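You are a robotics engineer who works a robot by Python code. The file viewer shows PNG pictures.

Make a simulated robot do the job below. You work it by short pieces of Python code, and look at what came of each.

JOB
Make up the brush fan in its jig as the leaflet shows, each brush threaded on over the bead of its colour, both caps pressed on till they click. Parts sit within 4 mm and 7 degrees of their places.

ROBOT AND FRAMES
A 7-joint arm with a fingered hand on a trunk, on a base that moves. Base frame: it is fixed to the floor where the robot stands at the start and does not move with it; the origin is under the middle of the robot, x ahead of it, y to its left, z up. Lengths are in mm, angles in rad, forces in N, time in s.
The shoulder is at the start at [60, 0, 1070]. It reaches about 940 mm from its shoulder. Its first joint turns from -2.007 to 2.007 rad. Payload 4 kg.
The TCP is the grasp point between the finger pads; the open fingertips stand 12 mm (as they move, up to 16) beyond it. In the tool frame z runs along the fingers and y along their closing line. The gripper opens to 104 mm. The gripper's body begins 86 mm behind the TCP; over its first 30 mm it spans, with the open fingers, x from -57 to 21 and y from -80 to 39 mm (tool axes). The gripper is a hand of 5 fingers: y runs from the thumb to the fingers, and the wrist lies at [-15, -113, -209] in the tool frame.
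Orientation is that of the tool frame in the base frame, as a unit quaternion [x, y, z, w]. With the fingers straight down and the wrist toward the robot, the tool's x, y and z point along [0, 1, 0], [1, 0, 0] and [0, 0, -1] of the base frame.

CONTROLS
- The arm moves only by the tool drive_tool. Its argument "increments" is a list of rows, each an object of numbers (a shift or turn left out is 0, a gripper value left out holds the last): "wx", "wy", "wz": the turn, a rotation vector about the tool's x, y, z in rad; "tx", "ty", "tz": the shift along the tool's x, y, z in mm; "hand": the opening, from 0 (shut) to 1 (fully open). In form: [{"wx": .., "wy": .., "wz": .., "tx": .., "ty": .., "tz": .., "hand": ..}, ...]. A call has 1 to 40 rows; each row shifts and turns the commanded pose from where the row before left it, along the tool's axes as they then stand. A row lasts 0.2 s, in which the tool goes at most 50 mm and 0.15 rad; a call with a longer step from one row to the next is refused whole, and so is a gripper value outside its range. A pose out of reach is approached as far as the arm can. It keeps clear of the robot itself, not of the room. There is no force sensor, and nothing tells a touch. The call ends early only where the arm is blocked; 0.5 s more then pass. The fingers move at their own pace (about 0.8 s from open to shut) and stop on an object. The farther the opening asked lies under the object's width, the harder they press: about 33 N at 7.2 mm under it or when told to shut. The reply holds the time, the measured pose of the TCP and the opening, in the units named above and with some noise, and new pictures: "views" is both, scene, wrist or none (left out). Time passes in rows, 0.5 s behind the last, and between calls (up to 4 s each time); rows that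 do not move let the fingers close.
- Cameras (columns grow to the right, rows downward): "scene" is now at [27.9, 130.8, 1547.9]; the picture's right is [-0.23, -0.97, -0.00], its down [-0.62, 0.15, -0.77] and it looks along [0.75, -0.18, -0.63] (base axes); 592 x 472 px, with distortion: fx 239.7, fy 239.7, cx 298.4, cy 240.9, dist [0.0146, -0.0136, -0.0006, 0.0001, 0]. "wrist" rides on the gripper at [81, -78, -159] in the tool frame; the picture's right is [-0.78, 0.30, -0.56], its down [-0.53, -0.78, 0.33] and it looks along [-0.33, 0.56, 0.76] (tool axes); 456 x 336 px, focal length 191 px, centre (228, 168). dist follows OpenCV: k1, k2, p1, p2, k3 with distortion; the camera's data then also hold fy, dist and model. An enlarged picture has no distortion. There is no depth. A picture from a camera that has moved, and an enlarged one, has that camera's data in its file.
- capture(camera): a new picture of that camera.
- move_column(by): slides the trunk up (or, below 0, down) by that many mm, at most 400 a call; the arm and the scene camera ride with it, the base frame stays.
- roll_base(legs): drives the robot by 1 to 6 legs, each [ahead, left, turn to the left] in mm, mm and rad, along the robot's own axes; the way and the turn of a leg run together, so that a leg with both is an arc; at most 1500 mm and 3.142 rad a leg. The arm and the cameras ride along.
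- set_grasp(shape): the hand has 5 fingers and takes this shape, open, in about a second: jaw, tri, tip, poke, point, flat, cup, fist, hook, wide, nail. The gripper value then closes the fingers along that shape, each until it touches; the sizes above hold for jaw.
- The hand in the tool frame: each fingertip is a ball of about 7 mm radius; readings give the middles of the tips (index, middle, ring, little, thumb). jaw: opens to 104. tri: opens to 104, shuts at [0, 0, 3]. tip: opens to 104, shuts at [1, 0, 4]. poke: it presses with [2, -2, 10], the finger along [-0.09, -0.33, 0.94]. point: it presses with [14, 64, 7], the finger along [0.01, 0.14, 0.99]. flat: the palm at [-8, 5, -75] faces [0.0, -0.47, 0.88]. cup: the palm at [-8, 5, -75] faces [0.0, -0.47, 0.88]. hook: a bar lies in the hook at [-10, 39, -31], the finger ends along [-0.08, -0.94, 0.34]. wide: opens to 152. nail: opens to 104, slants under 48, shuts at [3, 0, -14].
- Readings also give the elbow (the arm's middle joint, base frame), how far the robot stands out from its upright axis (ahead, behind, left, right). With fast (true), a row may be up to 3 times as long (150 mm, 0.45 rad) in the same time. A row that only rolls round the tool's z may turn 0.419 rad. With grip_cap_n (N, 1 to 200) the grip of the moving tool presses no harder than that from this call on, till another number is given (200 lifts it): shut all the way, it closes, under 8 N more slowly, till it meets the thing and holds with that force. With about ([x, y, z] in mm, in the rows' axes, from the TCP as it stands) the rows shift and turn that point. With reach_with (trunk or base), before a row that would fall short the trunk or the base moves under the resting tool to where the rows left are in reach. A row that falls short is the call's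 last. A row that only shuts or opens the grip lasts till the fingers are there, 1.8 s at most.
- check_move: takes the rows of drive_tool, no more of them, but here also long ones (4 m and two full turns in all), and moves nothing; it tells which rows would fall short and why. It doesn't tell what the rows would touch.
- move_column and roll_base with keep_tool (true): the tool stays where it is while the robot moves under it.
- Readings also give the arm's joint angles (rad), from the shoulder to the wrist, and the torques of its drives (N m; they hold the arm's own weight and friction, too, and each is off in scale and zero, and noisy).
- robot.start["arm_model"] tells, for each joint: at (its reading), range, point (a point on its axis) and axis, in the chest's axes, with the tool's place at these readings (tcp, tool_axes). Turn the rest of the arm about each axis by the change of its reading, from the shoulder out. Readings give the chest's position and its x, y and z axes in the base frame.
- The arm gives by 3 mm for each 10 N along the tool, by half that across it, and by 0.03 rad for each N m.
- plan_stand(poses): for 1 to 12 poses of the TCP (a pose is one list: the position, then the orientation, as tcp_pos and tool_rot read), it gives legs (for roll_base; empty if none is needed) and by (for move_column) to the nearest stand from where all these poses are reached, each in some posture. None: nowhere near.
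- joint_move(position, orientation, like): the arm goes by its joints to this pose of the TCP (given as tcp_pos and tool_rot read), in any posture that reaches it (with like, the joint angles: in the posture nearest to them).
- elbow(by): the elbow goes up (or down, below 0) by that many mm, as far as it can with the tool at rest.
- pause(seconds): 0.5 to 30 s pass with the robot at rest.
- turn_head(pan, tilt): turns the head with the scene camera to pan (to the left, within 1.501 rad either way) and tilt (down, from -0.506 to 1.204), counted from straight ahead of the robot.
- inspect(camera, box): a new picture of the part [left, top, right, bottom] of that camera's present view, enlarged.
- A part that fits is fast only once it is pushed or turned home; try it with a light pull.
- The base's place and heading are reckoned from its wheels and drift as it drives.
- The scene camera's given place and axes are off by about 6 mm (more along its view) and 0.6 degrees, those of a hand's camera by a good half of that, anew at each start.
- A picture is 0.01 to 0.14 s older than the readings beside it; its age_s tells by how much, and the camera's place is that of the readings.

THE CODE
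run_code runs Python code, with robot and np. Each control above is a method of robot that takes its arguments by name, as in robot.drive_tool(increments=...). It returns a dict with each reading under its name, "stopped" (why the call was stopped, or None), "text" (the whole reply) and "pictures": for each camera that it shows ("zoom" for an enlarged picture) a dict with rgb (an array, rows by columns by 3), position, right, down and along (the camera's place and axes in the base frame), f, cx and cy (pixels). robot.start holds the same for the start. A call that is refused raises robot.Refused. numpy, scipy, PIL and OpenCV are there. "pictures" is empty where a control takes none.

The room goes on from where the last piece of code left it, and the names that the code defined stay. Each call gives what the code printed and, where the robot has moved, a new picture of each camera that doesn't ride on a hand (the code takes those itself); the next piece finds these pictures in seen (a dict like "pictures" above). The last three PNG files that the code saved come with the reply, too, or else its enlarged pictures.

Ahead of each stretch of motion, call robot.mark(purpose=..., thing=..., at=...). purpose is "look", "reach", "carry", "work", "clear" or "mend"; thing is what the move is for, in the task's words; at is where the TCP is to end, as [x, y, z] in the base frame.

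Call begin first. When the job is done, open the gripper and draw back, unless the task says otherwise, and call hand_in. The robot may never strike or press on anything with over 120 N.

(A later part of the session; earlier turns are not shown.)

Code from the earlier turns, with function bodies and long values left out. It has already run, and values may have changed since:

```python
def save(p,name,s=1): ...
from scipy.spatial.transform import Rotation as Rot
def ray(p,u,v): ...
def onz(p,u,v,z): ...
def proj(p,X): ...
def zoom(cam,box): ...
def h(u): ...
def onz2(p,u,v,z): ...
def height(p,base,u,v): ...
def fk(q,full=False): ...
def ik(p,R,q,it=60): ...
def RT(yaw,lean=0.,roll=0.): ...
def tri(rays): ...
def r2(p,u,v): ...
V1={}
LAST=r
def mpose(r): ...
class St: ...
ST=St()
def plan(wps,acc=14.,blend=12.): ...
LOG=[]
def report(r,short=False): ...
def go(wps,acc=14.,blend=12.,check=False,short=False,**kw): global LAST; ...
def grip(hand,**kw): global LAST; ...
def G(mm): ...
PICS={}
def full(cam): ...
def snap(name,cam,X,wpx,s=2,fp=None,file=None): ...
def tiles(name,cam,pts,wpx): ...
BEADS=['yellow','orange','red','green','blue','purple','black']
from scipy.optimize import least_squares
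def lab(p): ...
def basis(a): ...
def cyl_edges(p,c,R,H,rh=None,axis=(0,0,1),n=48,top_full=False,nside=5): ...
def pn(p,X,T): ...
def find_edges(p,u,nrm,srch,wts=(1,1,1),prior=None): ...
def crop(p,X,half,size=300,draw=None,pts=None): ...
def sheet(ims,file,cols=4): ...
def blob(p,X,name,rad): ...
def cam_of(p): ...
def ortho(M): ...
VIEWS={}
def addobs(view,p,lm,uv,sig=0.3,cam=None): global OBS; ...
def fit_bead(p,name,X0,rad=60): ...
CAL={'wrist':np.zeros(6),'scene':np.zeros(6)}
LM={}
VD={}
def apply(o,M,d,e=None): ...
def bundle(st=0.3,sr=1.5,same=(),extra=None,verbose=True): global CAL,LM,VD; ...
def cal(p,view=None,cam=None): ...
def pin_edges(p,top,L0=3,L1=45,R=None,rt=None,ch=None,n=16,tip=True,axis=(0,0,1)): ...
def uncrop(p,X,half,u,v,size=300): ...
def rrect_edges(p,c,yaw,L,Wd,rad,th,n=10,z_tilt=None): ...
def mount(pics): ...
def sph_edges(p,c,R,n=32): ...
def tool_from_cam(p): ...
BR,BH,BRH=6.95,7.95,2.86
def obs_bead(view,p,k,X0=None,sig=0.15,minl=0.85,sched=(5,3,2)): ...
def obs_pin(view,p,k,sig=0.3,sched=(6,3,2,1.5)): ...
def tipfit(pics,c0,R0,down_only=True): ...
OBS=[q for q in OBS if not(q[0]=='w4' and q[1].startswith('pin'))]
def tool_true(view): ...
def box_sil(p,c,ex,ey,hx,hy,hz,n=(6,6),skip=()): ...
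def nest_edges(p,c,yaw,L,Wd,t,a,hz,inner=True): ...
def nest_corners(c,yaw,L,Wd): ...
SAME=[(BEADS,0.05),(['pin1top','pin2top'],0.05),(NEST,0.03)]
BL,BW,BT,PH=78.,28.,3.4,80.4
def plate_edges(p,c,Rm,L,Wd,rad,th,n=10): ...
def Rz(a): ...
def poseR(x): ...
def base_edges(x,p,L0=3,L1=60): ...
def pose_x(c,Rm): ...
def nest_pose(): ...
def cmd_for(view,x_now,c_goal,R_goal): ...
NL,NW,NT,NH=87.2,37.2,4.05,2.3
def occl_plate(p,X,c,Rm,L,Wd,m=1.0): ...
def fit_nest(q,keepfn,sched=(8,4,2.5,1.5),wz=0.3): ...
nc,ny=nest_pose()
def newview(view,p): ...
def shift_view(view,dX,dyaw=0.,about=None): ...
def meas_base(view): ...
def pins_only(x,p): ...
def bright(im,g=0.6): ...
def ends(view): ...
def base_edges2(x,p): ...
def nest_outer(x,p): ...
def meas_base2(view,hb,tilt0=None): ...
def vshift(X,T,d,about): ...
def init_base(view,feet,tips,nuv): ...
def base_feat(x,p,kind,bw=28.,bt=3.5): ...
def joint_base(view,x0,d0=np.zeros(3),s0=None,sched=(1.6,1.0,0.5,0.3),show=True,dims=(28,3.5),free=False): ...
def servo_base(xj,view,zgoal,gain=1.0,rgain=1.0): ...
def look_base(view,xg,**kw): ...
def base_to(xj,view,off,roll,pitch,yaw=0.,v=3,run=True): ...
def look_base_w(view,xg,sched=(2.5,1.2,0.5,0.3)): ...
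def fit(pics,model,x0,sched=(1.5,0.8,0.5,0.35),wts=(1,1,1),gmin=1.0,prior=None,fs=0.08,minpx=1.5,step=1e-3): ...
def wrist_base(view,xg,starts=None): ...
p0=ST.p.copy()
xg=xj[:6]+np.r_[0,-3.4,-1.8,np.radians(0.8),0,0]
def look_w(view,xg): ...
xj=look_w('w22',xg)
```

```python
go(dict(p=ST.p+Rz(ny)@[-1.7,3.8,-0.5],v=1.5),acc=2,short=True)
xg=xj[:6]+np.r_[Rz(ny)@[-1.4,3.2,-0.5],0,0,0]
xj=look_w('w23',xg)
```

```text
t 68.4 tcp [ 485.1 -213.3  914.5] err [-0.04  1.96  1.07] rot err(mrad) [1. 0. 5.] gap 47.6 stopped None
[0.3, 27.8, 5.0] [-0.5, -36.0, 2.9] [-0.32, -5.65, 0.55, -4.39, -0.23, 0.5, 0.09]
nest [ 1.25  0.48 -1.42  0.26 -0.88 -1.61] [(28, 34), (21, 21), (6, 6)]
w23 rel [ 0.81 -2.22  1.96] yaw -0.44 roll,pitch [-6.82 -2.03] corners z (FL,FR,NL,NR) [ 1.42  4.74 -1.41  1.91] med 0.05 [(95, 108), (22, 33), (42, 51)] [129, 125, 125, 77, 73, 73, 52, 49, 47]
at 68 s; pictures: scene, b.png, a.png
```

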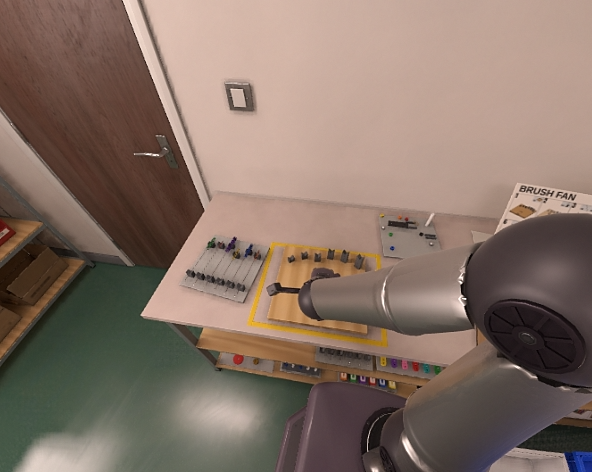

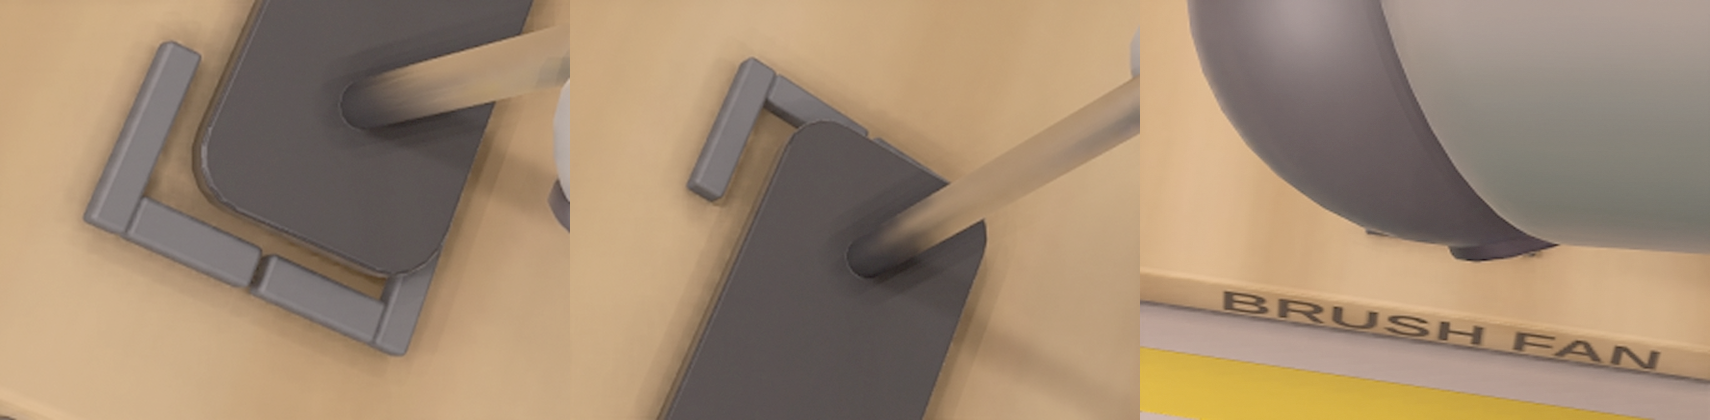

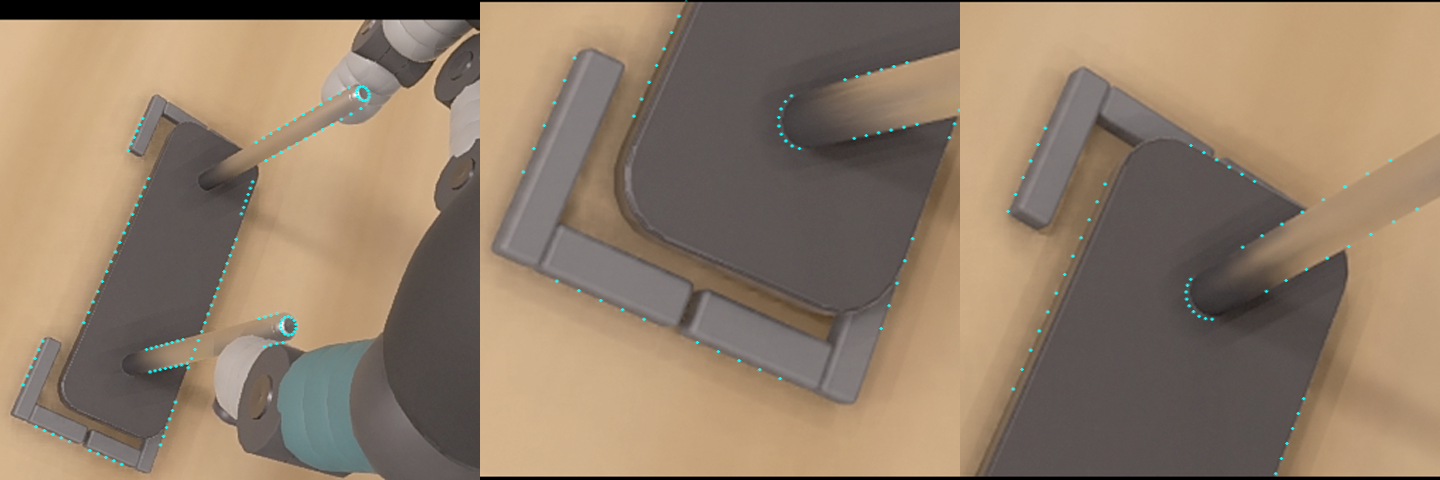

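```python
go(dict(p=ST.p+[0,0,1.2],v=1),acc=2,short=True)
xg=xj[:6]+np.r_[Rz(ny)@[-0.5,1.2,0.3],0,np.radians(1),0]
xj=look_w('w24',xg)
```

```text
t 68.9 tcp [ 485.  -213.2  914.7] err [-0.14  2.06  0.07] rot err(mrad) [1. 0. 5.] gap 47.6 stopped None
[0.3, 27.8, 5.0] [-0.5, -36.0, 2.9] [0.31, -6.58, 0.52, -4.24, -0.25, 0.42, 0.01]
nest [ 0.91  0.85 -0.09  0.1  -0.24 -1.14] [(22, 22), (16, 16), (6, 6)]
w24 rel [ 0.86 -2.59  0.56] yaw -0.48 roll,pitch [-6.84 -2.05] corners z (FL,FR,NL,NR) [ 0.03  3.36 -2.83  0.5 ] med 0.06 [(96, 108), (23, 33), (41, 51)] [131, 129, 129, 129, 129, 128, 109, 98, 87]
at 69 s; pictures: scene, b.png, a.png
```

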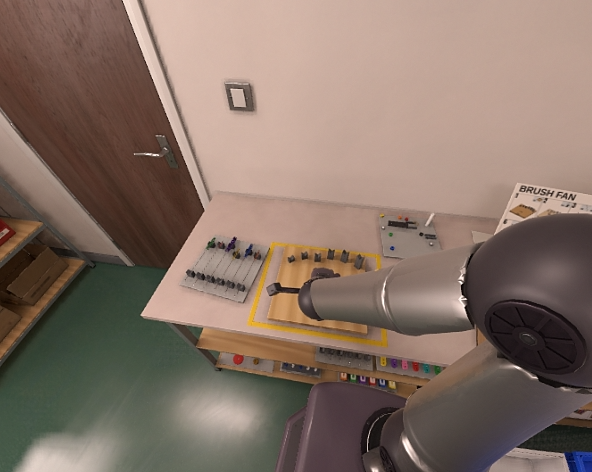

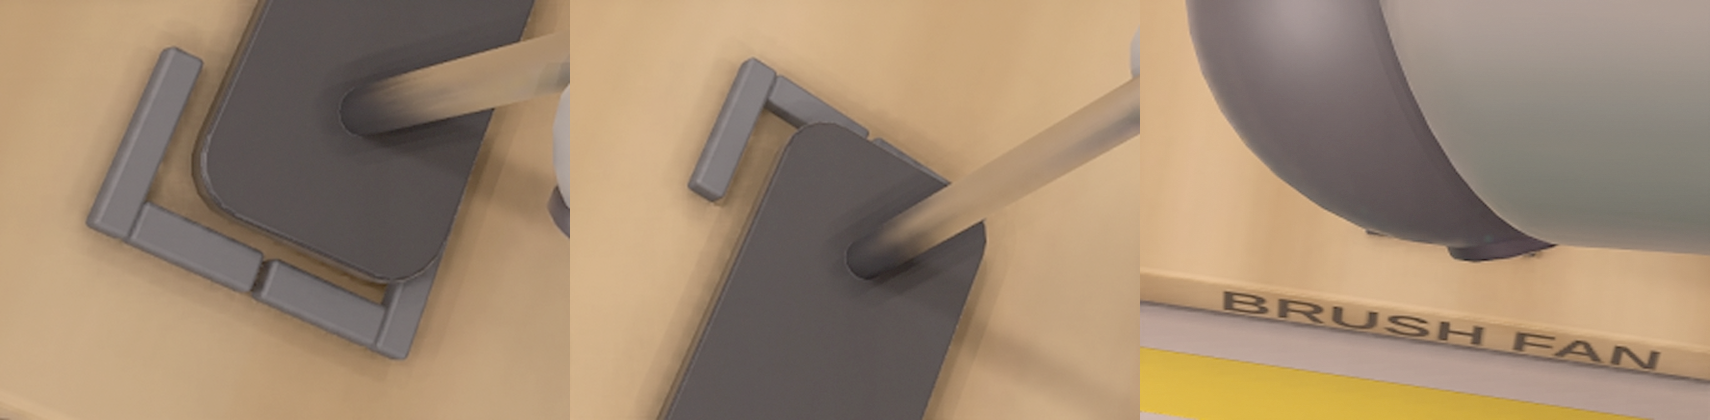

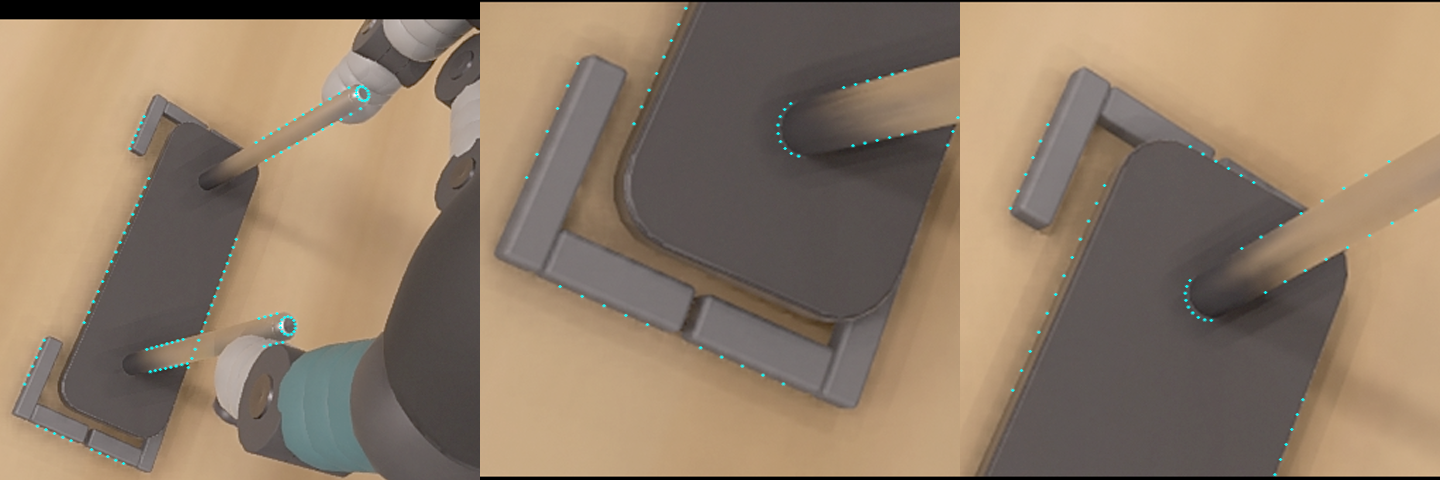

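```python
go(dict(p=ST.p+[0,0,0.9],v=1),acc=2,short=True)
xg=xj[:6]+np.r_[Rz(ny)@[-0.5,1.2,0.5],0,np.radians(1),0]
xj=look_w('w25',xg)
```

```text
t 69.8 tcp [ 484.9 -211.6  916.2] err [-0.24  3.66  0.67] rot err(mrad) [1. 0. 5.] gap 34.4 stopped None
[1.6, 16.7, 1.8] [-0.3, -22.8, 1.9] [-0.18, -6.0, 0.27, -4.75, -0.27, 0.55, 0.02]
nest [-0.25  0.05 -0.04  0.18  0.23 -0.58] [(22, 22), (16, 16), (6, 6)]
w25 rel [-1.59  1.2   2.7 ] yaw -0.41 roll,pitch [-5.19 -0.81] corners z (FL,FR,NL,NR) [1.71 4.24 0.56 3.09] med 0.06 [(49, 108), (13, 33), (31, 51)] [72, 70, 66, 65, 65, 65, 40, 34, 33]
at 70 s; pictures: scene, b.png, a.png
```

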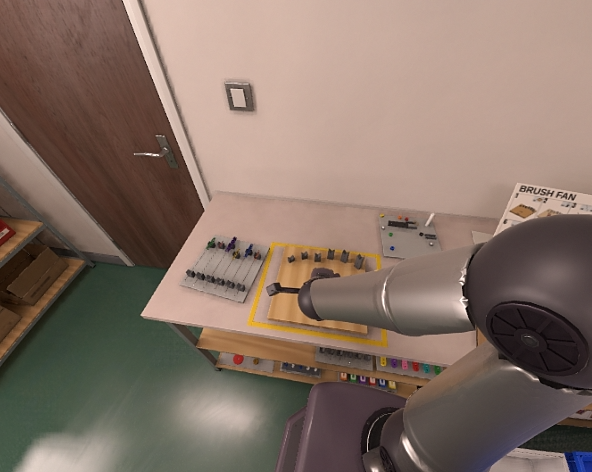

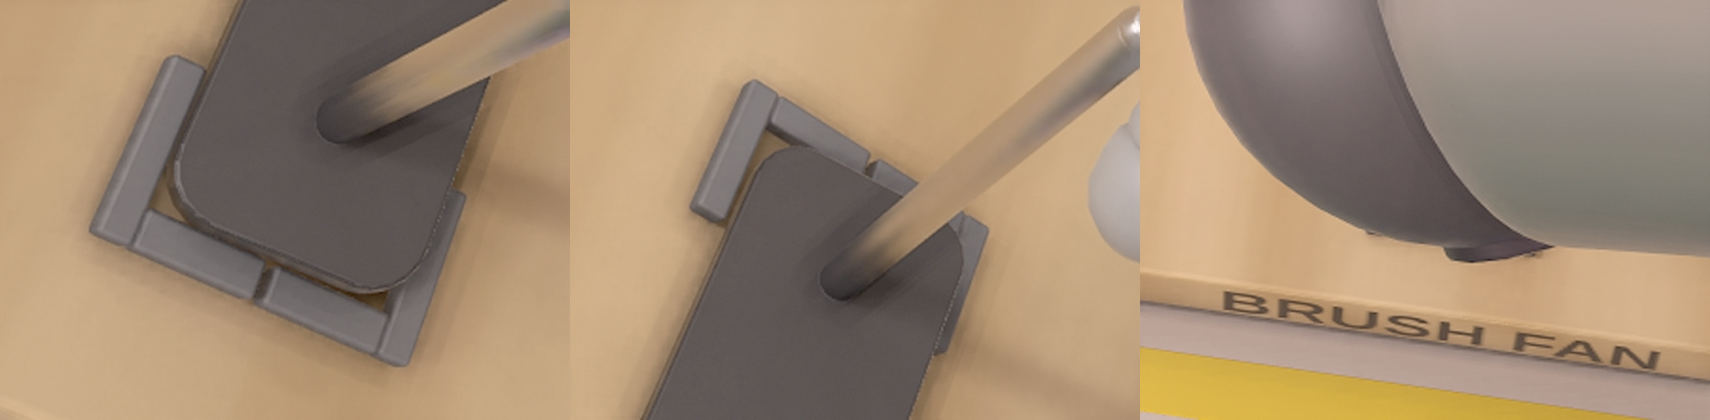

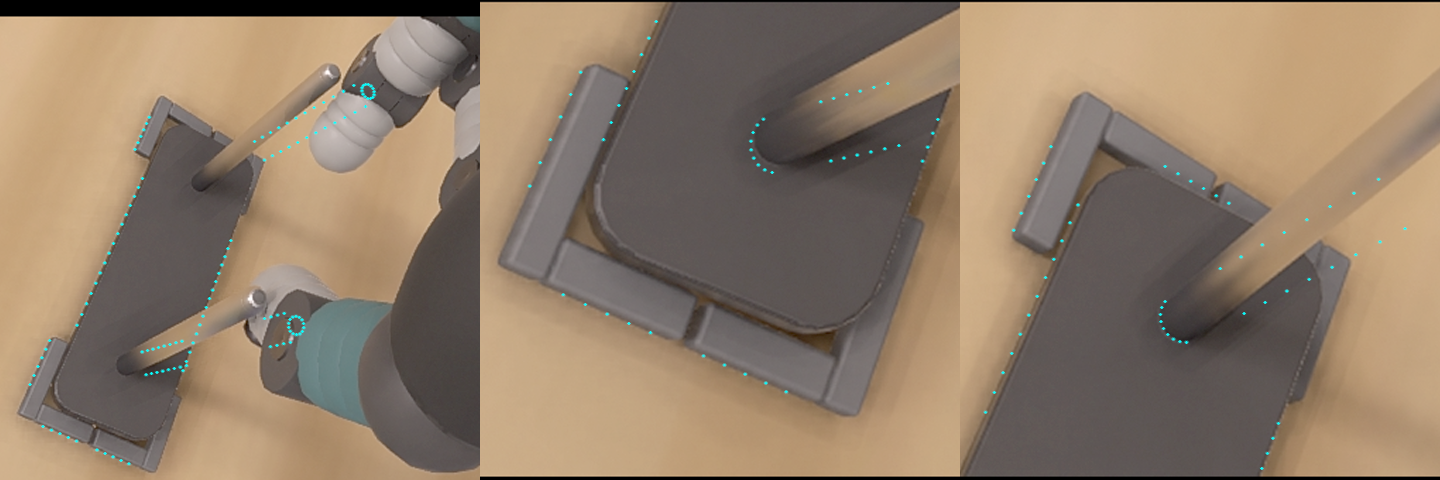

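```python
p=snap('w26_g','wrist',nc+[0,0,25],130,file='c.png'); newview('w26',p); ends('w26')
xg=pose_x(nc+Rz(ny)@[0,0.3,1.3],Rz(ny)@Rot.from_euler('x',-14,degrees=True).as_matrix())
xj=wrist_base('w26',xg)
```

```text
nest [-0.15 -0.21 -0.65  0.12 -0.21 -1.4 ] [(23, 23), (16, 16), (7, 7)]
w26 rel [  5.8   -4.96 -13.14] yaw 0.44 roll,pitch [-15.37  -3.81] corners z (FL,FR,NL,NR) [-14.67  -7.23 -19.63 -12.2 ] med 0.05 [(45, 108), (12, 33), (24, 51)] [65, 63, 63, 63, 63, 61, 50, 46, 35]
at 71 s; pictures: c.png, b.png, a.png
```

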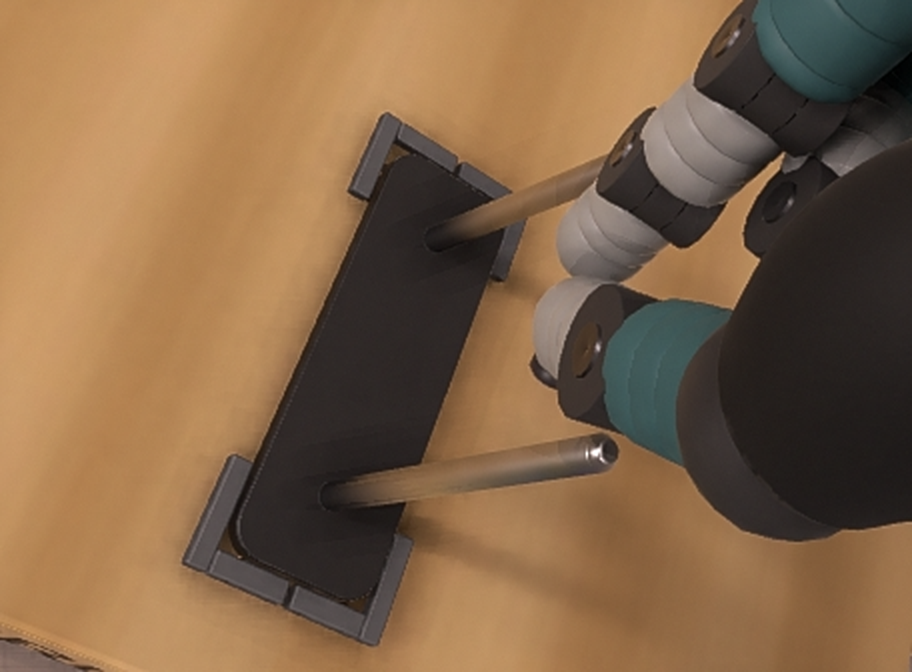

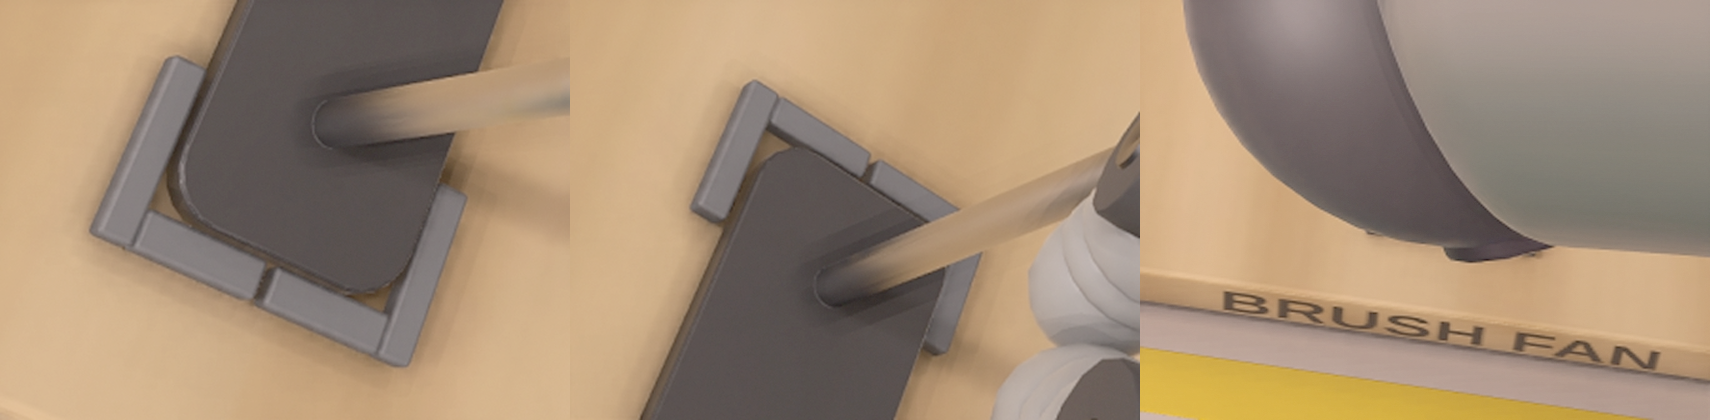

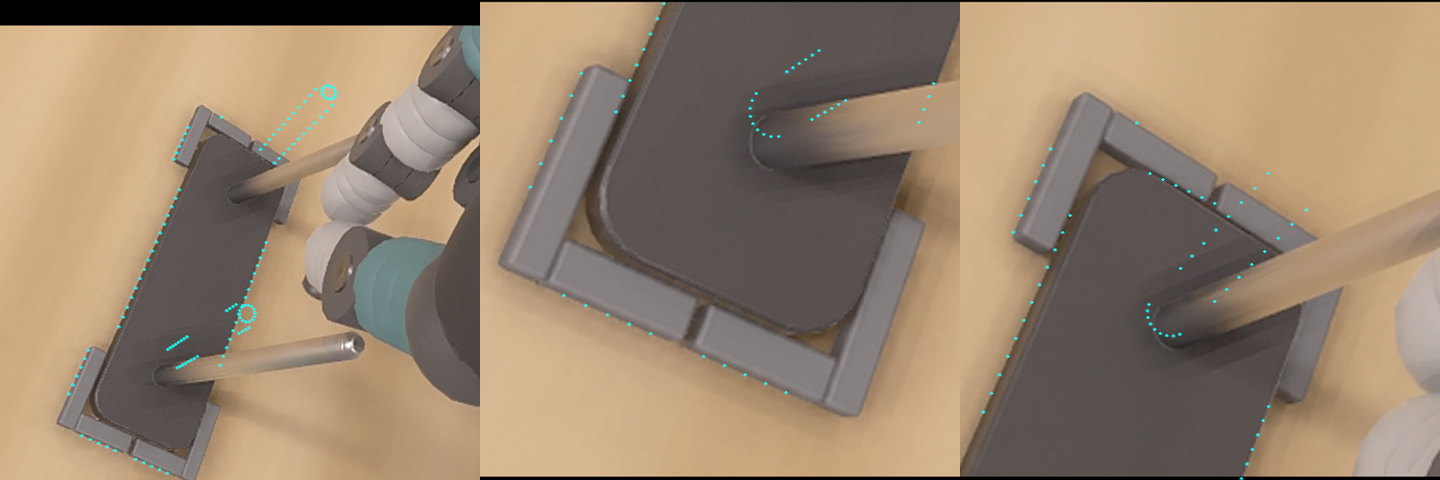

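```python
xg=pose_x(nc+Rz(ny)@[0,0.3,-2.0],Rz(ny))
xj=wrist_base('w26',xg)
```

```text
nest [-0.11 -0.21 -0.81  2.15 -1.5  -0.86] [(44, 44), (21, 21), (14, 14)]
w26 rel [-0.4   0.05 -1.93] yaw -0.44 roll,pitch [-0.08  0.15] corners z (FL,FR,NL,NR) [-2.35 -2.31 -2.15 -2.11] med 0.06 [(82, 108), (29, 33), (43, 51)] [121, 120, 120, 120, 119, 119, 117, 116, 71]
at 71 s; pictures: a.png
```

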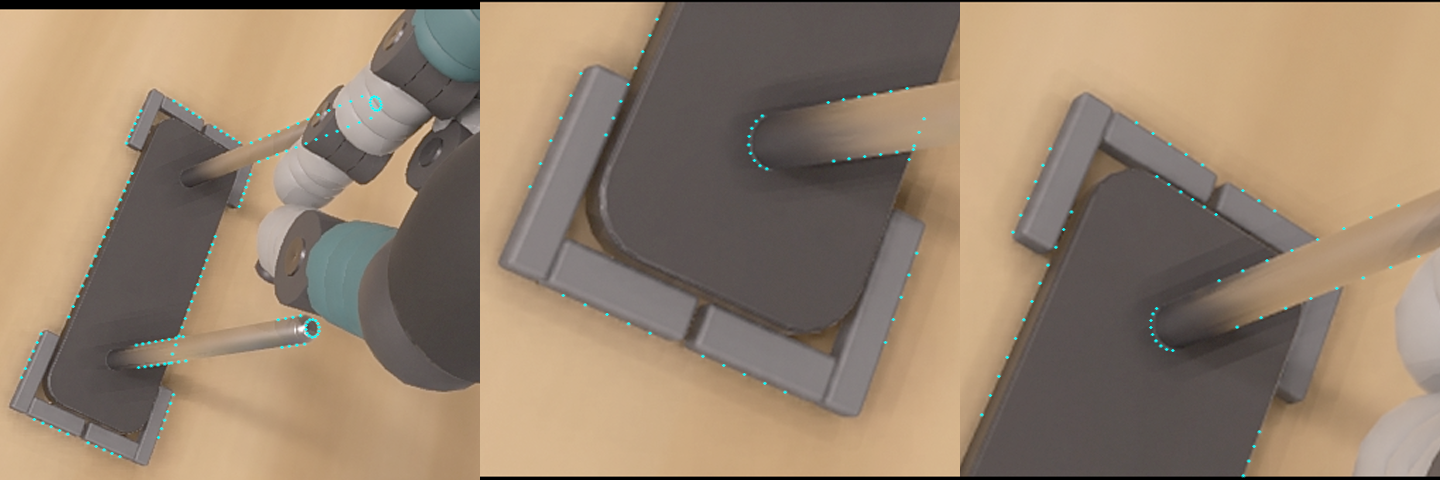

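```python
BASE=xj[:6].copy()
def fit_cyl(ps,c0,R,H,rh,free=True):
    md=lambda x,p: cyl_edges(p,np.array(x[:3]),x[3],x[4],x[5] if rh else None)
    x,inf=fit(ps,md,np.r_[c0,R,H,rh or 0],sched=(2,1,0.5,0.3),prior=lambda x:(x[3:]-[R,H,rh or 0])*(0.01 if free else 3)); return x,inf,md
s1=cal(V1['parts'],'s1'); w1=cal(PICS['w1_tray'],'w1'); w2=cal(PICS['w2_tray'],'w2'); w3=cal(PICS['w3_tray'],'w3'); s3=cal(PICS['s3_tray'],'s3')
ZTR=LM['red'][2]-8
t0=tri([r2(s1,851,233),r2(w1,782,71),r2(w2,711,292)]); print('tube',t0)
xt,inf,md=fit_cyl([s1,w1,cal(PICS['w2_tubetop'],'w2')],t0[0],6,t0[0][2]-ZTR,2.85); print(xt,inf['per'],ZTR)
TUBE=xt
for nm,pts in dict(
    rail1_L=[(s1,525,324),(w1,521,40),(w2,517,226)],rail1_R=[(s1,643,335),(w1,626,121)],rail2_R=[(s1,657,396),(w1,587,163),(w2,546,319)],
    pl_FL=[(s1,316,313),(w2,403,115),(w3,444,101)],pl_NL=[(s1,309,370),(w2,359,131),(w3,402,117)],pl_FR=[(s1,553,340),(w1,520,56),(w2,517,241)],pl_NR=[(s1,553,396),(w1,472,75),(w2,485,259),(w3,492,249)],
    h1=[(s1,353,343),(w2,403,145),(w3,439,130)],h2=[(s1,509,362),(w1,458,34),(w2,479,227),(w3,495,214)],ring=[(s1,646,340),(w1,628,133),(w2,578,290)],
    cap1=[(s1,258,382),(w2,302,104),(w3,352,93)],cap2=[(s1,839,578),(w1,601,338),(w2,524,477),(w3,495,486)]).items():
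    print(nm,tri([r2(p,u,v) for p,u,v in pts]))
print('tray corners',[onz2(s1,*uv,ZTR).round(1).tolist() for uv in [(197,238),(835,293),(999,813),(256,738)]])
print('bench back',[onz2(s1,*uv,ZTR-6).round(1).tolist() for uv in [(100,172),(700,232),(1150,277)]],'wall line',[onz2(s1,*uv,ZTR-6).round(1).tolist() for uv in [(100,140),(700,200),(1150,243)]])
a=cal(PICS['w5_g'],'w5'); b=cal(PICS['s5_g'],'s4'); tp,tR=tool_true('w5')
for nm,(ua,ub) in dict(midPIP=((671,143),(609,291)),midDIP=((656,283),(700,364)),idxDIP=((562,104),(508,338)),idxPIP=((638,25),(516,243)),thIP=((425,560),(745,577))).items():
    X,e=tri([r2(a,*ua),r2(b,*ub)]); print(nm,tR.T@(X-tp),e)
```

```text
tube (array([ 960.09, -574.43,  893.55]), [0.21, 0.21, 0.38])
[ 960.07 -574.72  893.39    5.91   63.84    2.76] [(68, 82), (66, 82), (69, 82)] 828.9141219076489
rail1_L (array([ 954.7 , -490.98,  835.56]), [0.29, 0.97, 1.16])
rail1_R (array([ 958.99, -529.56,  836.85]), [0.38, 0.38])
rail2_R (array([ 929.82, -533.18,  834.68]), [1.1, 0.61, 0.53])
pl_FL (array([ 944.31, -421.55,  833.51]), [0.07, 0.3, 0.36])
pl_NL (array([ 917.1 , -420.18,  832.64]), [0.73, 0.44, 0.36])
pl_FR (array([ 942.69, -498.05,  840.22]), [0.9, 0.28, 0.68])
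pl_NR (array([ 916.39, -497.24,  840.78]), [0.59, 0.52, 1.28, 0.62])
h1 (array([ 931.27, -433.97,  834.39]), [0.15, 0.29, 0.34])
h2 (array([ 929.44, -483.58,  839.67]), [0.35, 0.15, 0.21, 0.46])
ring (array([ 958.88, -531.15,  834.13]), [0.27, 0.21, 0.39])
cap1 (array([ 896.37, -402.39,  839.68]), [1.27, 0.58, 0.7])
cap2 (array([ 853.57, -582.46,  840.63]), [1.32, 0.6, 0.45, 0.87])
tray corners [[978.2, -380.5, 828.9], [1007.0, -598.5, 828.9], [781.0, -626.7, 828.9], [752.2, -409.8, 828.9]]
bench back [[1012.5, -345.2, 822.9], [1035.3, -557.1, 822.9], [1051.8, -710.3, 822.9]] wall line [[1030.7, -343.9, 822.9], [1053.4, -558.1, 822.9], [1070.9, -713.1, 822.9]]
midPIP [ -1.62  26.42 -31.6 ] [0.32, 0.32]
midDIP [ -1.88  -0.93 -36.85] [0.55, 0.55]
idxDIP [  8.31  36.3  -11.11] [0.3, 0.3]
idxPIP [  9.31  44.08 -31.16] [1.45, 1.45]
thIP [  8.11 -42.48 -17.44] [0.07, 0.07]
at 71 s; pictures: none, as the robot has not moved
```

```python
PIN=np.array([0.5,-1.0,3.3]); OFF_T=np.array([-0.6,2.4,1.0]); LEAN=15.
def bead_tcp(k,R,dz=0.): return np.array([LM[k][0],LM[k][1],ZTR+7.9+dz])-R@PIN
Rb=RT(-45,LEAN); tg=bead_tcp('red',Rb)-OFF_T; print(tg)
robot.mark(purpose='clear',thing='base with two pins',at=[486,-213,950])
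path=[dict(p=ST.p+[0,0,35],v=15),dict(p=[540,-250,985],R=RT(3,2),v=35,hand=G(10)),dict(p=[900,-465,960],R=RT(-38,LEAN),hand=G(24)),dict(p=tg+[0,0,30],R=Rb,v=25)]
go(path,check=True)
```

```text
[ 974.46 -498.72  838.87]
21 rows
every row is in reach
fingertips at the last pose, as now bent (base frame): [[980.0, -495.0, 866.0], [958.0, -506.0, 913.0], [943.0, -516.0, 916.0], [934.0, -524.0, 920.0], [969.0, -486.0, 867.0]]
at 71 s; pictures: scene
```

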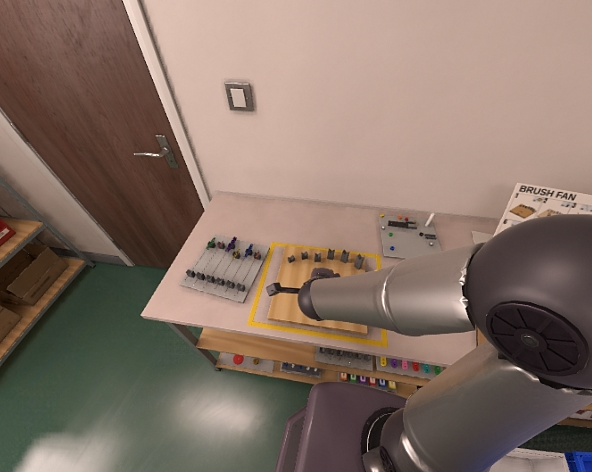

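```python
go(dict(p=ST.p+[3,-2,40],v=15),acc=8,short=True)
snap('w27_g','wrist',nc+[0,0,35],130,file='a.png'); snap('w27_p1','wrist',nc+[25,3,60],76); snap('w27_p2','wrist',nc+[-25,-3,60],76); snap('w27_a','wrist',nc+[-35,-3,0],60); snap('w27_b','wrist',nc+[35,3,0],60)
robot.mark(purpose='reach',thing='red bead',at=[974,-496,840])
go([dict(p=[560,-260,985],R=RT(0,3),v=38),dict(p=[900,-465,960],R=RT(-38,LEAN),hand=G(24)),dict(p=tg+[0,0,30],R=Rb,v=25)],acc=12,blend=20)
tiles('w28','wrist',{k:LM[k] for k in BEADS},76)
snap('w28_g','wrist',LM['red']+[0,0,10],130,file='b.png'); snap('s28_g','scene',LM['red']+[0,0,10],70,file='c.png')
```

```text
t 74.0 tcp [ 487.8 -213.3  957.5] err [-0.34  3.96  1.97] rot err(mrad) [1. 0. 5.] gap 0.0 stopped None
t 79.1 tcp [ 974.9 -494.9  868.4] err [ 0.44  3.82 -0.47] rot err(mrad) [ 1.  5. 11.] gap 25.3 stopped None
   tips [0.3, 18.8, 3.8] [-0.8, -19.7, 3.5] q [0.106, 1.246, 0.103, 0.651, -0.534, 0.649, 1.098] chest [126.3, -423.6, 1069.8]
at 79 s; pictures: scene, a.png, b.png, c.png
```

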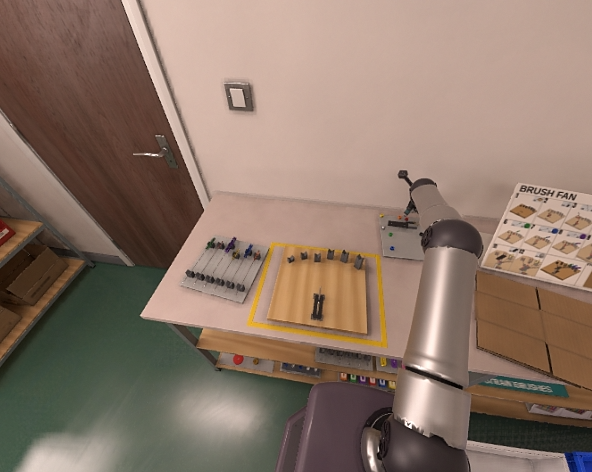

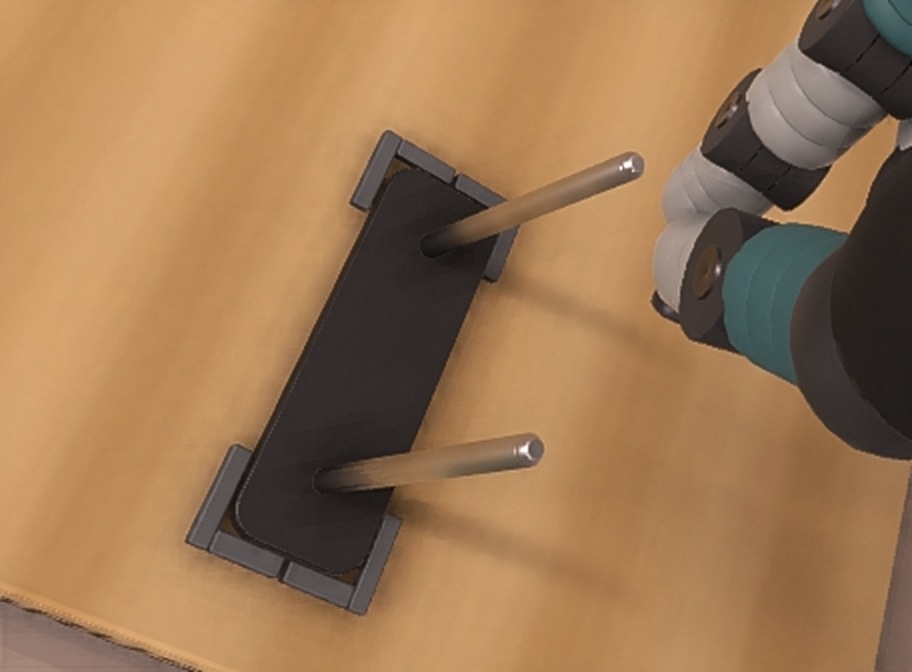

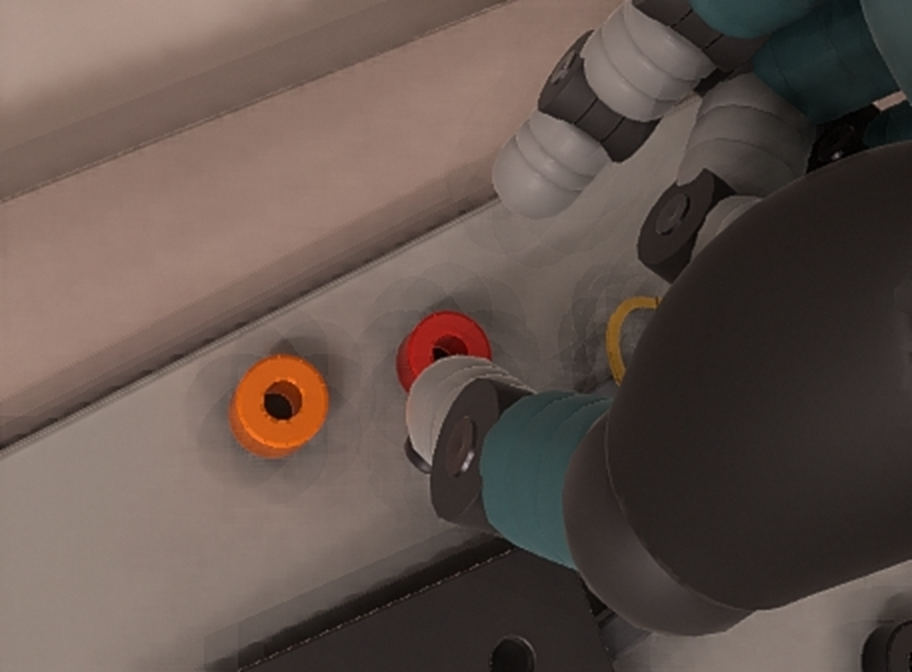

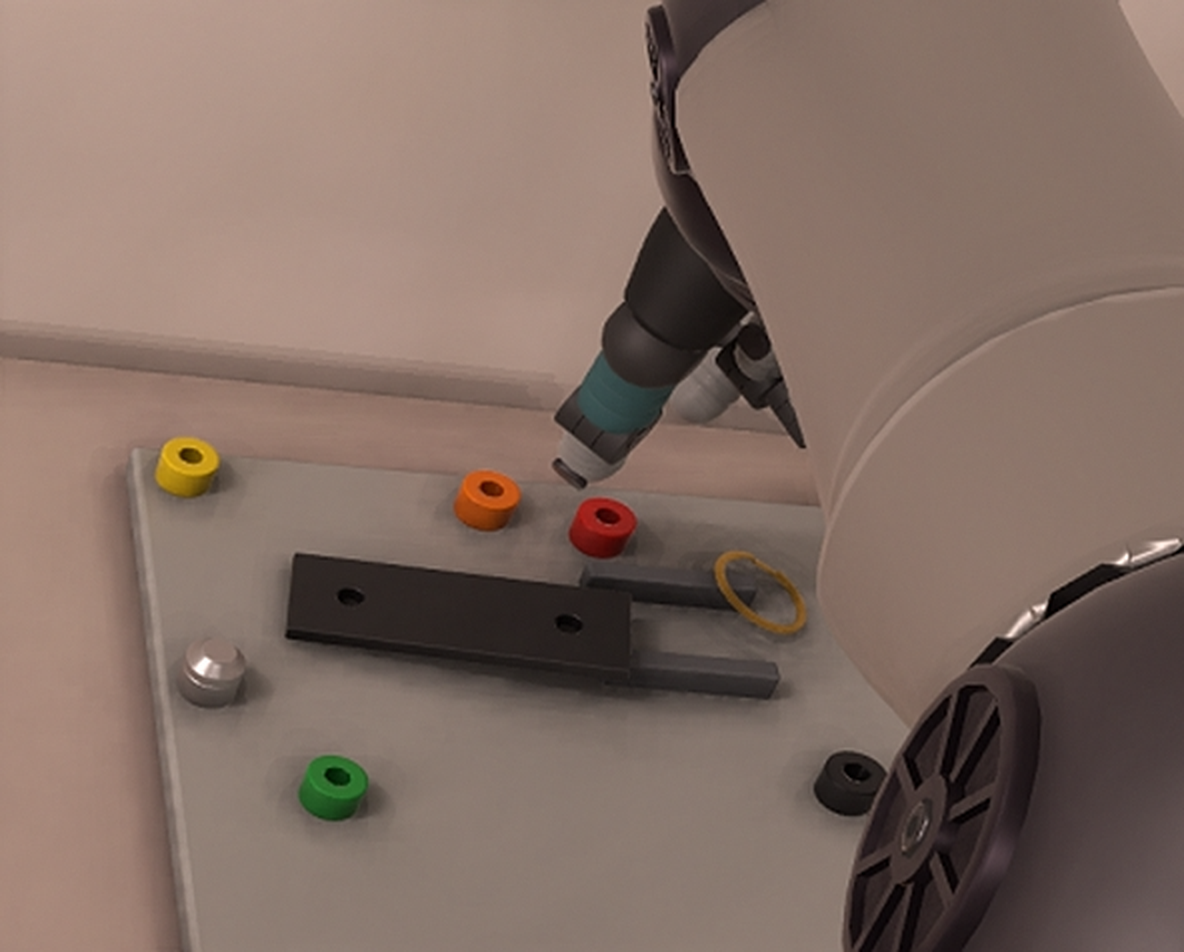

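```python
def bead_model(x,p,axis=(0,0,1)):
    X,T,L=cyl_edges(p,np.array(x[:3]),BR,BH,BRH,axis=axis); return X,T
def obs_bead(view,p,k,X0=None,sig=0.15,minl=0.75,sched=(1.2,0.6,0.35),useblob=True):
    X0=LM[k] if X0 is None else X0; q=cal(p,view); u=proj(q,X0)
    if not(20<u[0]<p['rgb'].shape[1]-20 and 20<u[1]<p['rgb'].shape[0]-20): return
    X1=X0
    if k!='black' and useblob:
        c=blob(q,X0-[0,0,4],k,45)
        if c is None: return
        X1=onz(q,*c,X0[2]-4)+[0,0,4]
    else: sched=(3,2)+tuple(sched)
    x,inf=fit([q],bead_model,X1,sched=sched,prior=lambda x:(x[2]-X0[2])*0.5)
    if inf['inl']>minl*82: addobs(view,p,k,proj(q,x),sig); return x.round(2),inf['inl']
    return 'poor',inf['inl']
BR,BH,BRH=6.92,7.9,2.85
for k in BEADS:
    if 'w28_'+k in PICS: print('w28',k,obs_bead('w28',PICS['w28_'+k],k))
    print('s28',k,obs_bead('s28',PICS['s28_g'],k))
# the jig's views
def obs_nest(view,p,keep=None,sig=0.3):
    if view not in VIEWS: newview(view,p)
    q=cal(p,view); c,y=nest_pose(); X,T=nest_edges(q,c,y,NL,NW,NT,18,NH,inner=False); k=np.ones(len(X),bool) if keep is None else keep(q,X)
    md=lambda x,p:[a[k] for a in nest_edges(p,x[:3],x[3],NL,NW,NT,18,NH,inner=False)]
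    x,inf=fit([q],md,np.r_[c,y],sched=(2.5,1.2,0.5,0.3),prior=lambda x:(x[2]-c[2])*0.02)
    for kk,X in nest_corners(x[:3],x[3],NL,NW).items(): addobs(view,p,kk,proj(q,X),sig)
    return x,inf['per']
print(obs_nest('w27',PICS['w27_g'])); print(obs_nest('w26',PICS['w26_g']))
p=snap('s28_n','scene',nc+[0,0,30],98); print(obs_nest('s28',p))
bundle(0.7,2.0,same=SAME)
```

```text
w28 yellow (array([ 969.34, -394.66,  837.2 ]), 82)
s28 yellow (array([ 970.23, -393.89,  836.89]), 82)
w28 orange (array([ 976.29, -467.95,  837.1 ]), 82)
s28 orange (array([ 977.2 , -467.08,  836.87]), 82)
w28 red ('poor', 55)
s28 red (array([ 974.45, -494.84,  836.87]), 82)
s28 green (array([ 866.46, -431.82,  836.88]), 82)
s28 blue None
s28 purple None
w28 black (array([ 898.22, -550.58,  836.84]), 79)
s28 black (array([ 899.43, -549.48,  836.9 ]), 76)
(array([ 485.99, -217.03,  841.49,    0.11]), [(44, 44)])
(array([ 484.22, -217.49,  841.22,    0.11]), [(44, 44)])
(array([ 484.8 , -217.35,  841.31,    0.11]), [(44, 44)])
wrist [-1.06  1.22  1.99  1.71  0.67 -1.36] +- [1.08 0.89 2.04 1.06 1.12 1.17]
scene [-1.16 -6.12 -6.57 -5.53 -5.83 -1.5 ] +- [1.18 1.55 2.29 1.14 1.28 1.24]
rms 0.2995375065671956
   s1 [-0.08  0.28  0.12 -0.29  0.18 -0.12]
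   s28 [-0.1  -0.13 -0.    0.29  0.08  0.06]
   s3 [-0.1  -0.02 -0.03 -0.07  0.19 -0.14]
   s4 [ 0.21 -0.05  0.08  0.2   0.11  0.04]
   s6 [ 0.16 -0.    0.01  0.18  0.04  0.09]
   s8 [-0.03 -0.02 -0.02 -0.27  0.13  0.43]
   w1 [-0.04 -0.04  0.02  0.14 -0.41  0.66]
   w2 [-0.59  0.26 -0.42 -1.99  0.59  0.98]
   w26 [ 0.49  0.06  0.37  0.15 -0.19  0.77]
   w27 [-1.15 -0.37  0.09 -0.18  0.75 -0.4 ]
   w28 [ 0.22  0.1  -0.42  0.15 -0.12  0.62]
   w3 [-1.83 -0.14  0.34 -0.21  1.12 -1.59]
   w4 [ 0.84 -0.03 -0.2   0.68 -1.25 -1.29]
   w5 [ 0.91 -0.02 -0.2   0.66 -0.87 -0.55]
   w6 [-0.44  0.35  0.43  0.43  0.55  0.84]
   w7 [ 0.53 -0.29  0.4  -0.26 -0.33  1.39]
   w8 [ 0.44  0.05 -0.57  0.28 -0.54 -0.99]
   black [ 898.31 -549.49  836.92] +- [0.76 0.62 2.22]
   blue [ 793.49 -438.88  836.9 ] +- [0.74 0.62 2.22]
   green [ 865.46 -431.87  836.9 ] +- [0.74 0.62 2.22]
   n1 [ 525.43 -194.07  841.42] +- [0.82 0.75 2.25]
   n2 [ 529.47 -231.    841.42] +- [0.82 0.74 2.25]
   n3 [ 438.74 -203.6   841.42] +- [0.83 0.79 2.25]
   n4 [ 442.78 -240.54  841.42] +- [0.83 0.78 2.25]
   orange [ 976.17 -467.17  836.88] +- [0.76 0.64 2.22]
   pin1top [ 856.76 -492.07  909.31] +- [0.77 0.62 2.24]
   pin2top [ 814.41 -518.77  909.31] +- [0.77 0.62 2.24]
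   purple [ 794.66 -592.47  836.91] +- [0.77 0.63 2.22]
   red [ 973.38 -494.93  836.9 ] +- [0.77 0.64 2.22]
   yellow [ 969.23 -393.99  836.93] +- [0.76 0.65 2.22]
at 79 s; pictures: 349_zoom.png
```

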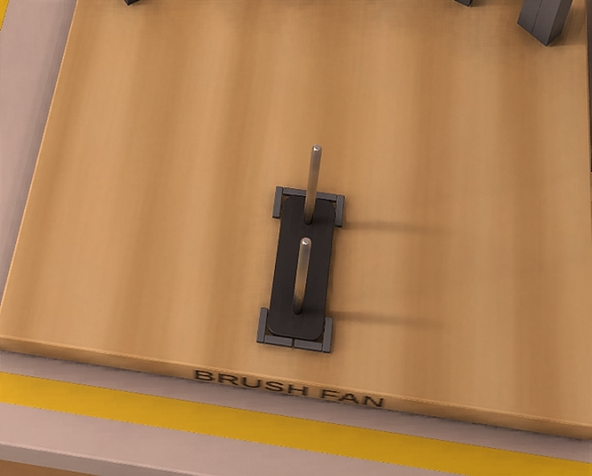

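```python
ZTR=np.mean([LM[k][2] for k in BEADS])-8
def tipfit(pics,c0,R0,sched=(1.5,0.8,0.4),wr=1.0):
    for p in pics:
        X,T=sph_edges(p,c0,R0,48); dirn=(X-c0)/R0; ax=p['_ax']; dn=np.array(p['position'])-c0; dn/=np.linalg.norm(dn); a2=ax-dn*(ax@dn); a2/=np.linalg.norm(a2); p['_keep']=dirn@a2>p.get('_th',0.0)
    def md(x,p):
        X,T=sph_edges(p,x[:3],x[3],48); k=p['_keep']; return X[k],T[k]
    x,inf=fit(pics,md,np.r_[c0,R0],sched=sched,gmin=0.6,prior=lambda x:np.r_[(x[3]-R0)*wr,(x[:3]-c0)*0.05]); return x,inf,md
def tips_now(wv,sv,file='a.png',use_scene=True):
    tp,tR=tool_true(wv); ft=np.array(LAST['fingertips']); ims=[]; out=[]
    for j,ax,R0 in ((0,[0,-0.45,1],6.8),(4,[0,0.6,1],8.3)):
        c=tp+tR@ft[j]
        ps=[cal(snap(wv+'_f%d'%j,'wrist',c,76),wv)]+([cal(snap(sv+'_f%d'%j,'scene',c,60),sv)] if use_scene else [])
        for p in ps: p['_ax']=tR@np.array(ax)
        x,inf,md=tipfit(ps,c,R0); print(j,x,'tool',tR.T@(x[:3]-tp),inf['per']); out.append(x[:3])
        ims+=[bright(crop(p,c,hh,350,draw=md(x,p)[0])) for p,hh in zip(ps,(90,45))]
    sheet(ims,file,4); return out
ti,tt=tips_now('w28','s28'); tp,tR=tool_true('w28'); print('tp-cmd',tp-ST.p,Rot.from_matrix(tR@ST.R.T).as_rotvec()*1000)
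u=(ti-tt)/np.linalg.norm(ti-tt); mid=((ti-6.8*u)+(tt+8.3*u))/2; print('mid',mid,'bead',LM['red'],'gap',np.linalg.norm(ti-tt)-15.1,'low',ti[2]-6.8-ZTR,tt[2]-8.3-ZTR)
```

```text
0 [ 989.88 -508.19  864.54    6.74] tool [-0.07 19.2   5.16] [(22, 24), (13, 24)]
4 [ 961.14 -481.31  867.16    7.94] tool [ -0.33 -20.14   2.47] [(17, 24), (13, 24)]
tp-cmd [0.86 3.09 0.72] [-2.48  5.81  9.71]
mid [ 976.06 -495.26  865.8 ] bead [ 973.38 -494.93  836.9 ] gap 24.337083252864005 low 28.831255356325528 29.958219261272006
at 79 s; pictures: a.png
```

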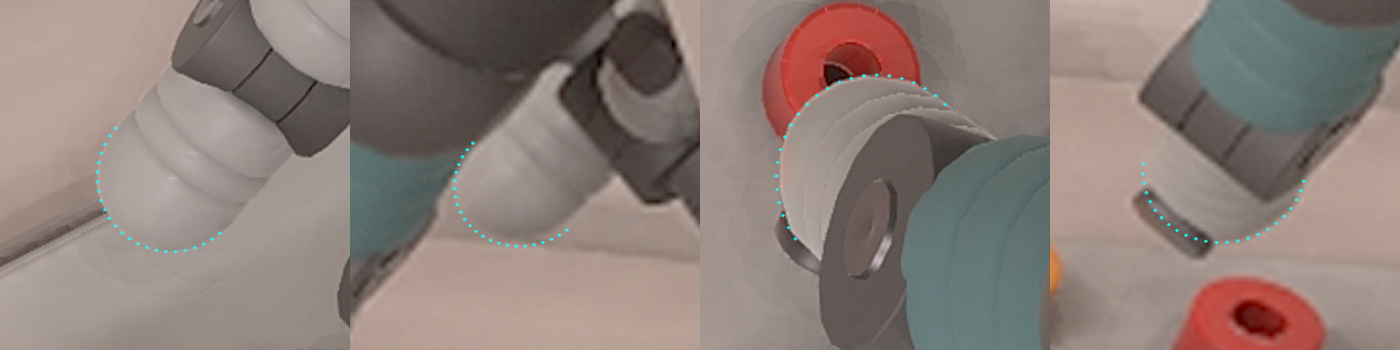

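```python
Rb=RT(-45,LEAN,-2)
d=np.r_[LM['red'][:2]-mid[:2],0]
go([dict(p=ST.p+d+[0,0,-14],R=Rb,v=10),dict(p=ST.p+d+[0,0,-29.5],v=5)],acc=5,blend=3)
print(LAST['joint torques'],LOG[-2][3]['joint torques'])
def reg_tray(n,keys,scene=True):
    wv,sv='w%d'%n,'s%d'%n; tiles(wv,'wrist',{k:LM[k] for k in keys},76); newview(wv,PICS[wv+'_full'])
    ds=[]
    for k in keys:
        if wv+'_'+k in PICS:
            o=obs_bead(wv,PICS[wv+'_'+k],k)
            if o is not None and not isinstance(o[0],str): ds.append(o[0]-LM[k])
    print('wrist offsets',np.array(ds).round(2).tolist())
    if scene:
        p=snap(sv+'_g','scene',np.mean([LM[k] for k in keys],0),98); newview(sv,p)
        for k in keys: obs_bead(sv,p,k)
    for v in ([wv,sv] if scene else [wv]): regview(v)
def regview(v,st=0.8,sr=2.0):
    ob=[q for q in OBS if q[0]==v and q[1] in LM]
    if not ob: print('no landmarks in',v); return
    c,o,M=VIEWS[v]; L=np.array([LM[q[1]] for q in ob]); xy=np.array([q[2:4] for q in ob]); sg=np.array([q[4] for q in ob])
    if c=='scene': st,sr=0.3,0.5
    def res(e):
        O,MM=apply(o,M,CAL[c],e); cc=(L-O)@MM; return np.r_[((cc[:,:2]/cc[:,2:]-xy)/sg[:,None]).ravel(),e/([st]*3+[sr]*3)]
    s=least_squares(res,VD.get(v,np.zeros(6)),loss='soft_l1',f_scale=2.5); VD[v]=s.x; print('reg',v,s.x,'rms',np.sqrt((s.fun[:-6]**2).mean()).round(2),len(ob))
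reg_tray(29,['yellow','orange','green','black'])
ti,tt=tips_now('w29','s29'); u=(ti-tt)/np.linalg.norm(ti-tt); mid=((ti-6.8*u)+(tt+8.1*u))/2; print('mid',mid,'bead',LM['red'],'gap',np.linalg.norm(ti-tt)-14.9,'low',ti[2]-6.8-ZTR,tt[2]-8.1-ZTR)
snap('w29_g','wrist',LM['red'],76,file='b.png'); snap('s29_h','scene',LM['red'],35,file='c.png',s=1.5)
```

```text
t 81.6 tcp [ 973.3 -495.1  842.4] err [1.52 3.29 3.03] rot err(mrad) [ 1. -4.  6.] gap 25.7 stopped None
   tips [0.3, 18.8, 3.8] [-0.8, -19.7, 3.5] q [0.072, 1.262, 0.023, 0.716, -0.567, 0.552, 1.208] chest [125.9, -423.6, 1069.8]
[0.39, -16.59, -0.05, -6.89, -0.14, -0.31, -0.02] [0.19, -17.82, -0.33, -8.06, -0.28, -0.49, 0.1]
wrist offsets [[1.28, -0.16, 0.34], [1.31, -0.2, 0.14], [1.24, -0.27, -0.1]]
reg w29 [-1.25  0.17 -0.24 -0.88  1.41  0.02] rms 0.19 3
reg s29 [-0.08 -0.05 -0.05 -0.07  0.18 -0.11] rms 0.13 3
0 [ 987.16 -507.05  838.98    6.8 ] tool [ 0.34 18.81  4.17] [(24, 24), (20, 24)]
4 [ 958.7  -480.39  839.02    8.1 ] tool [ -0.65 -20.13   2.35] [(13, 24), (14, 24)]
mid [ 973.4  -494.16  839.  ] bead [ 973.38 -494.93  836.9 ] gap 24.09884277042346 low 3.2694245561508524 2.016337221772119
at 82 s; pictures: scene, a.png, b.png, c.png
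```

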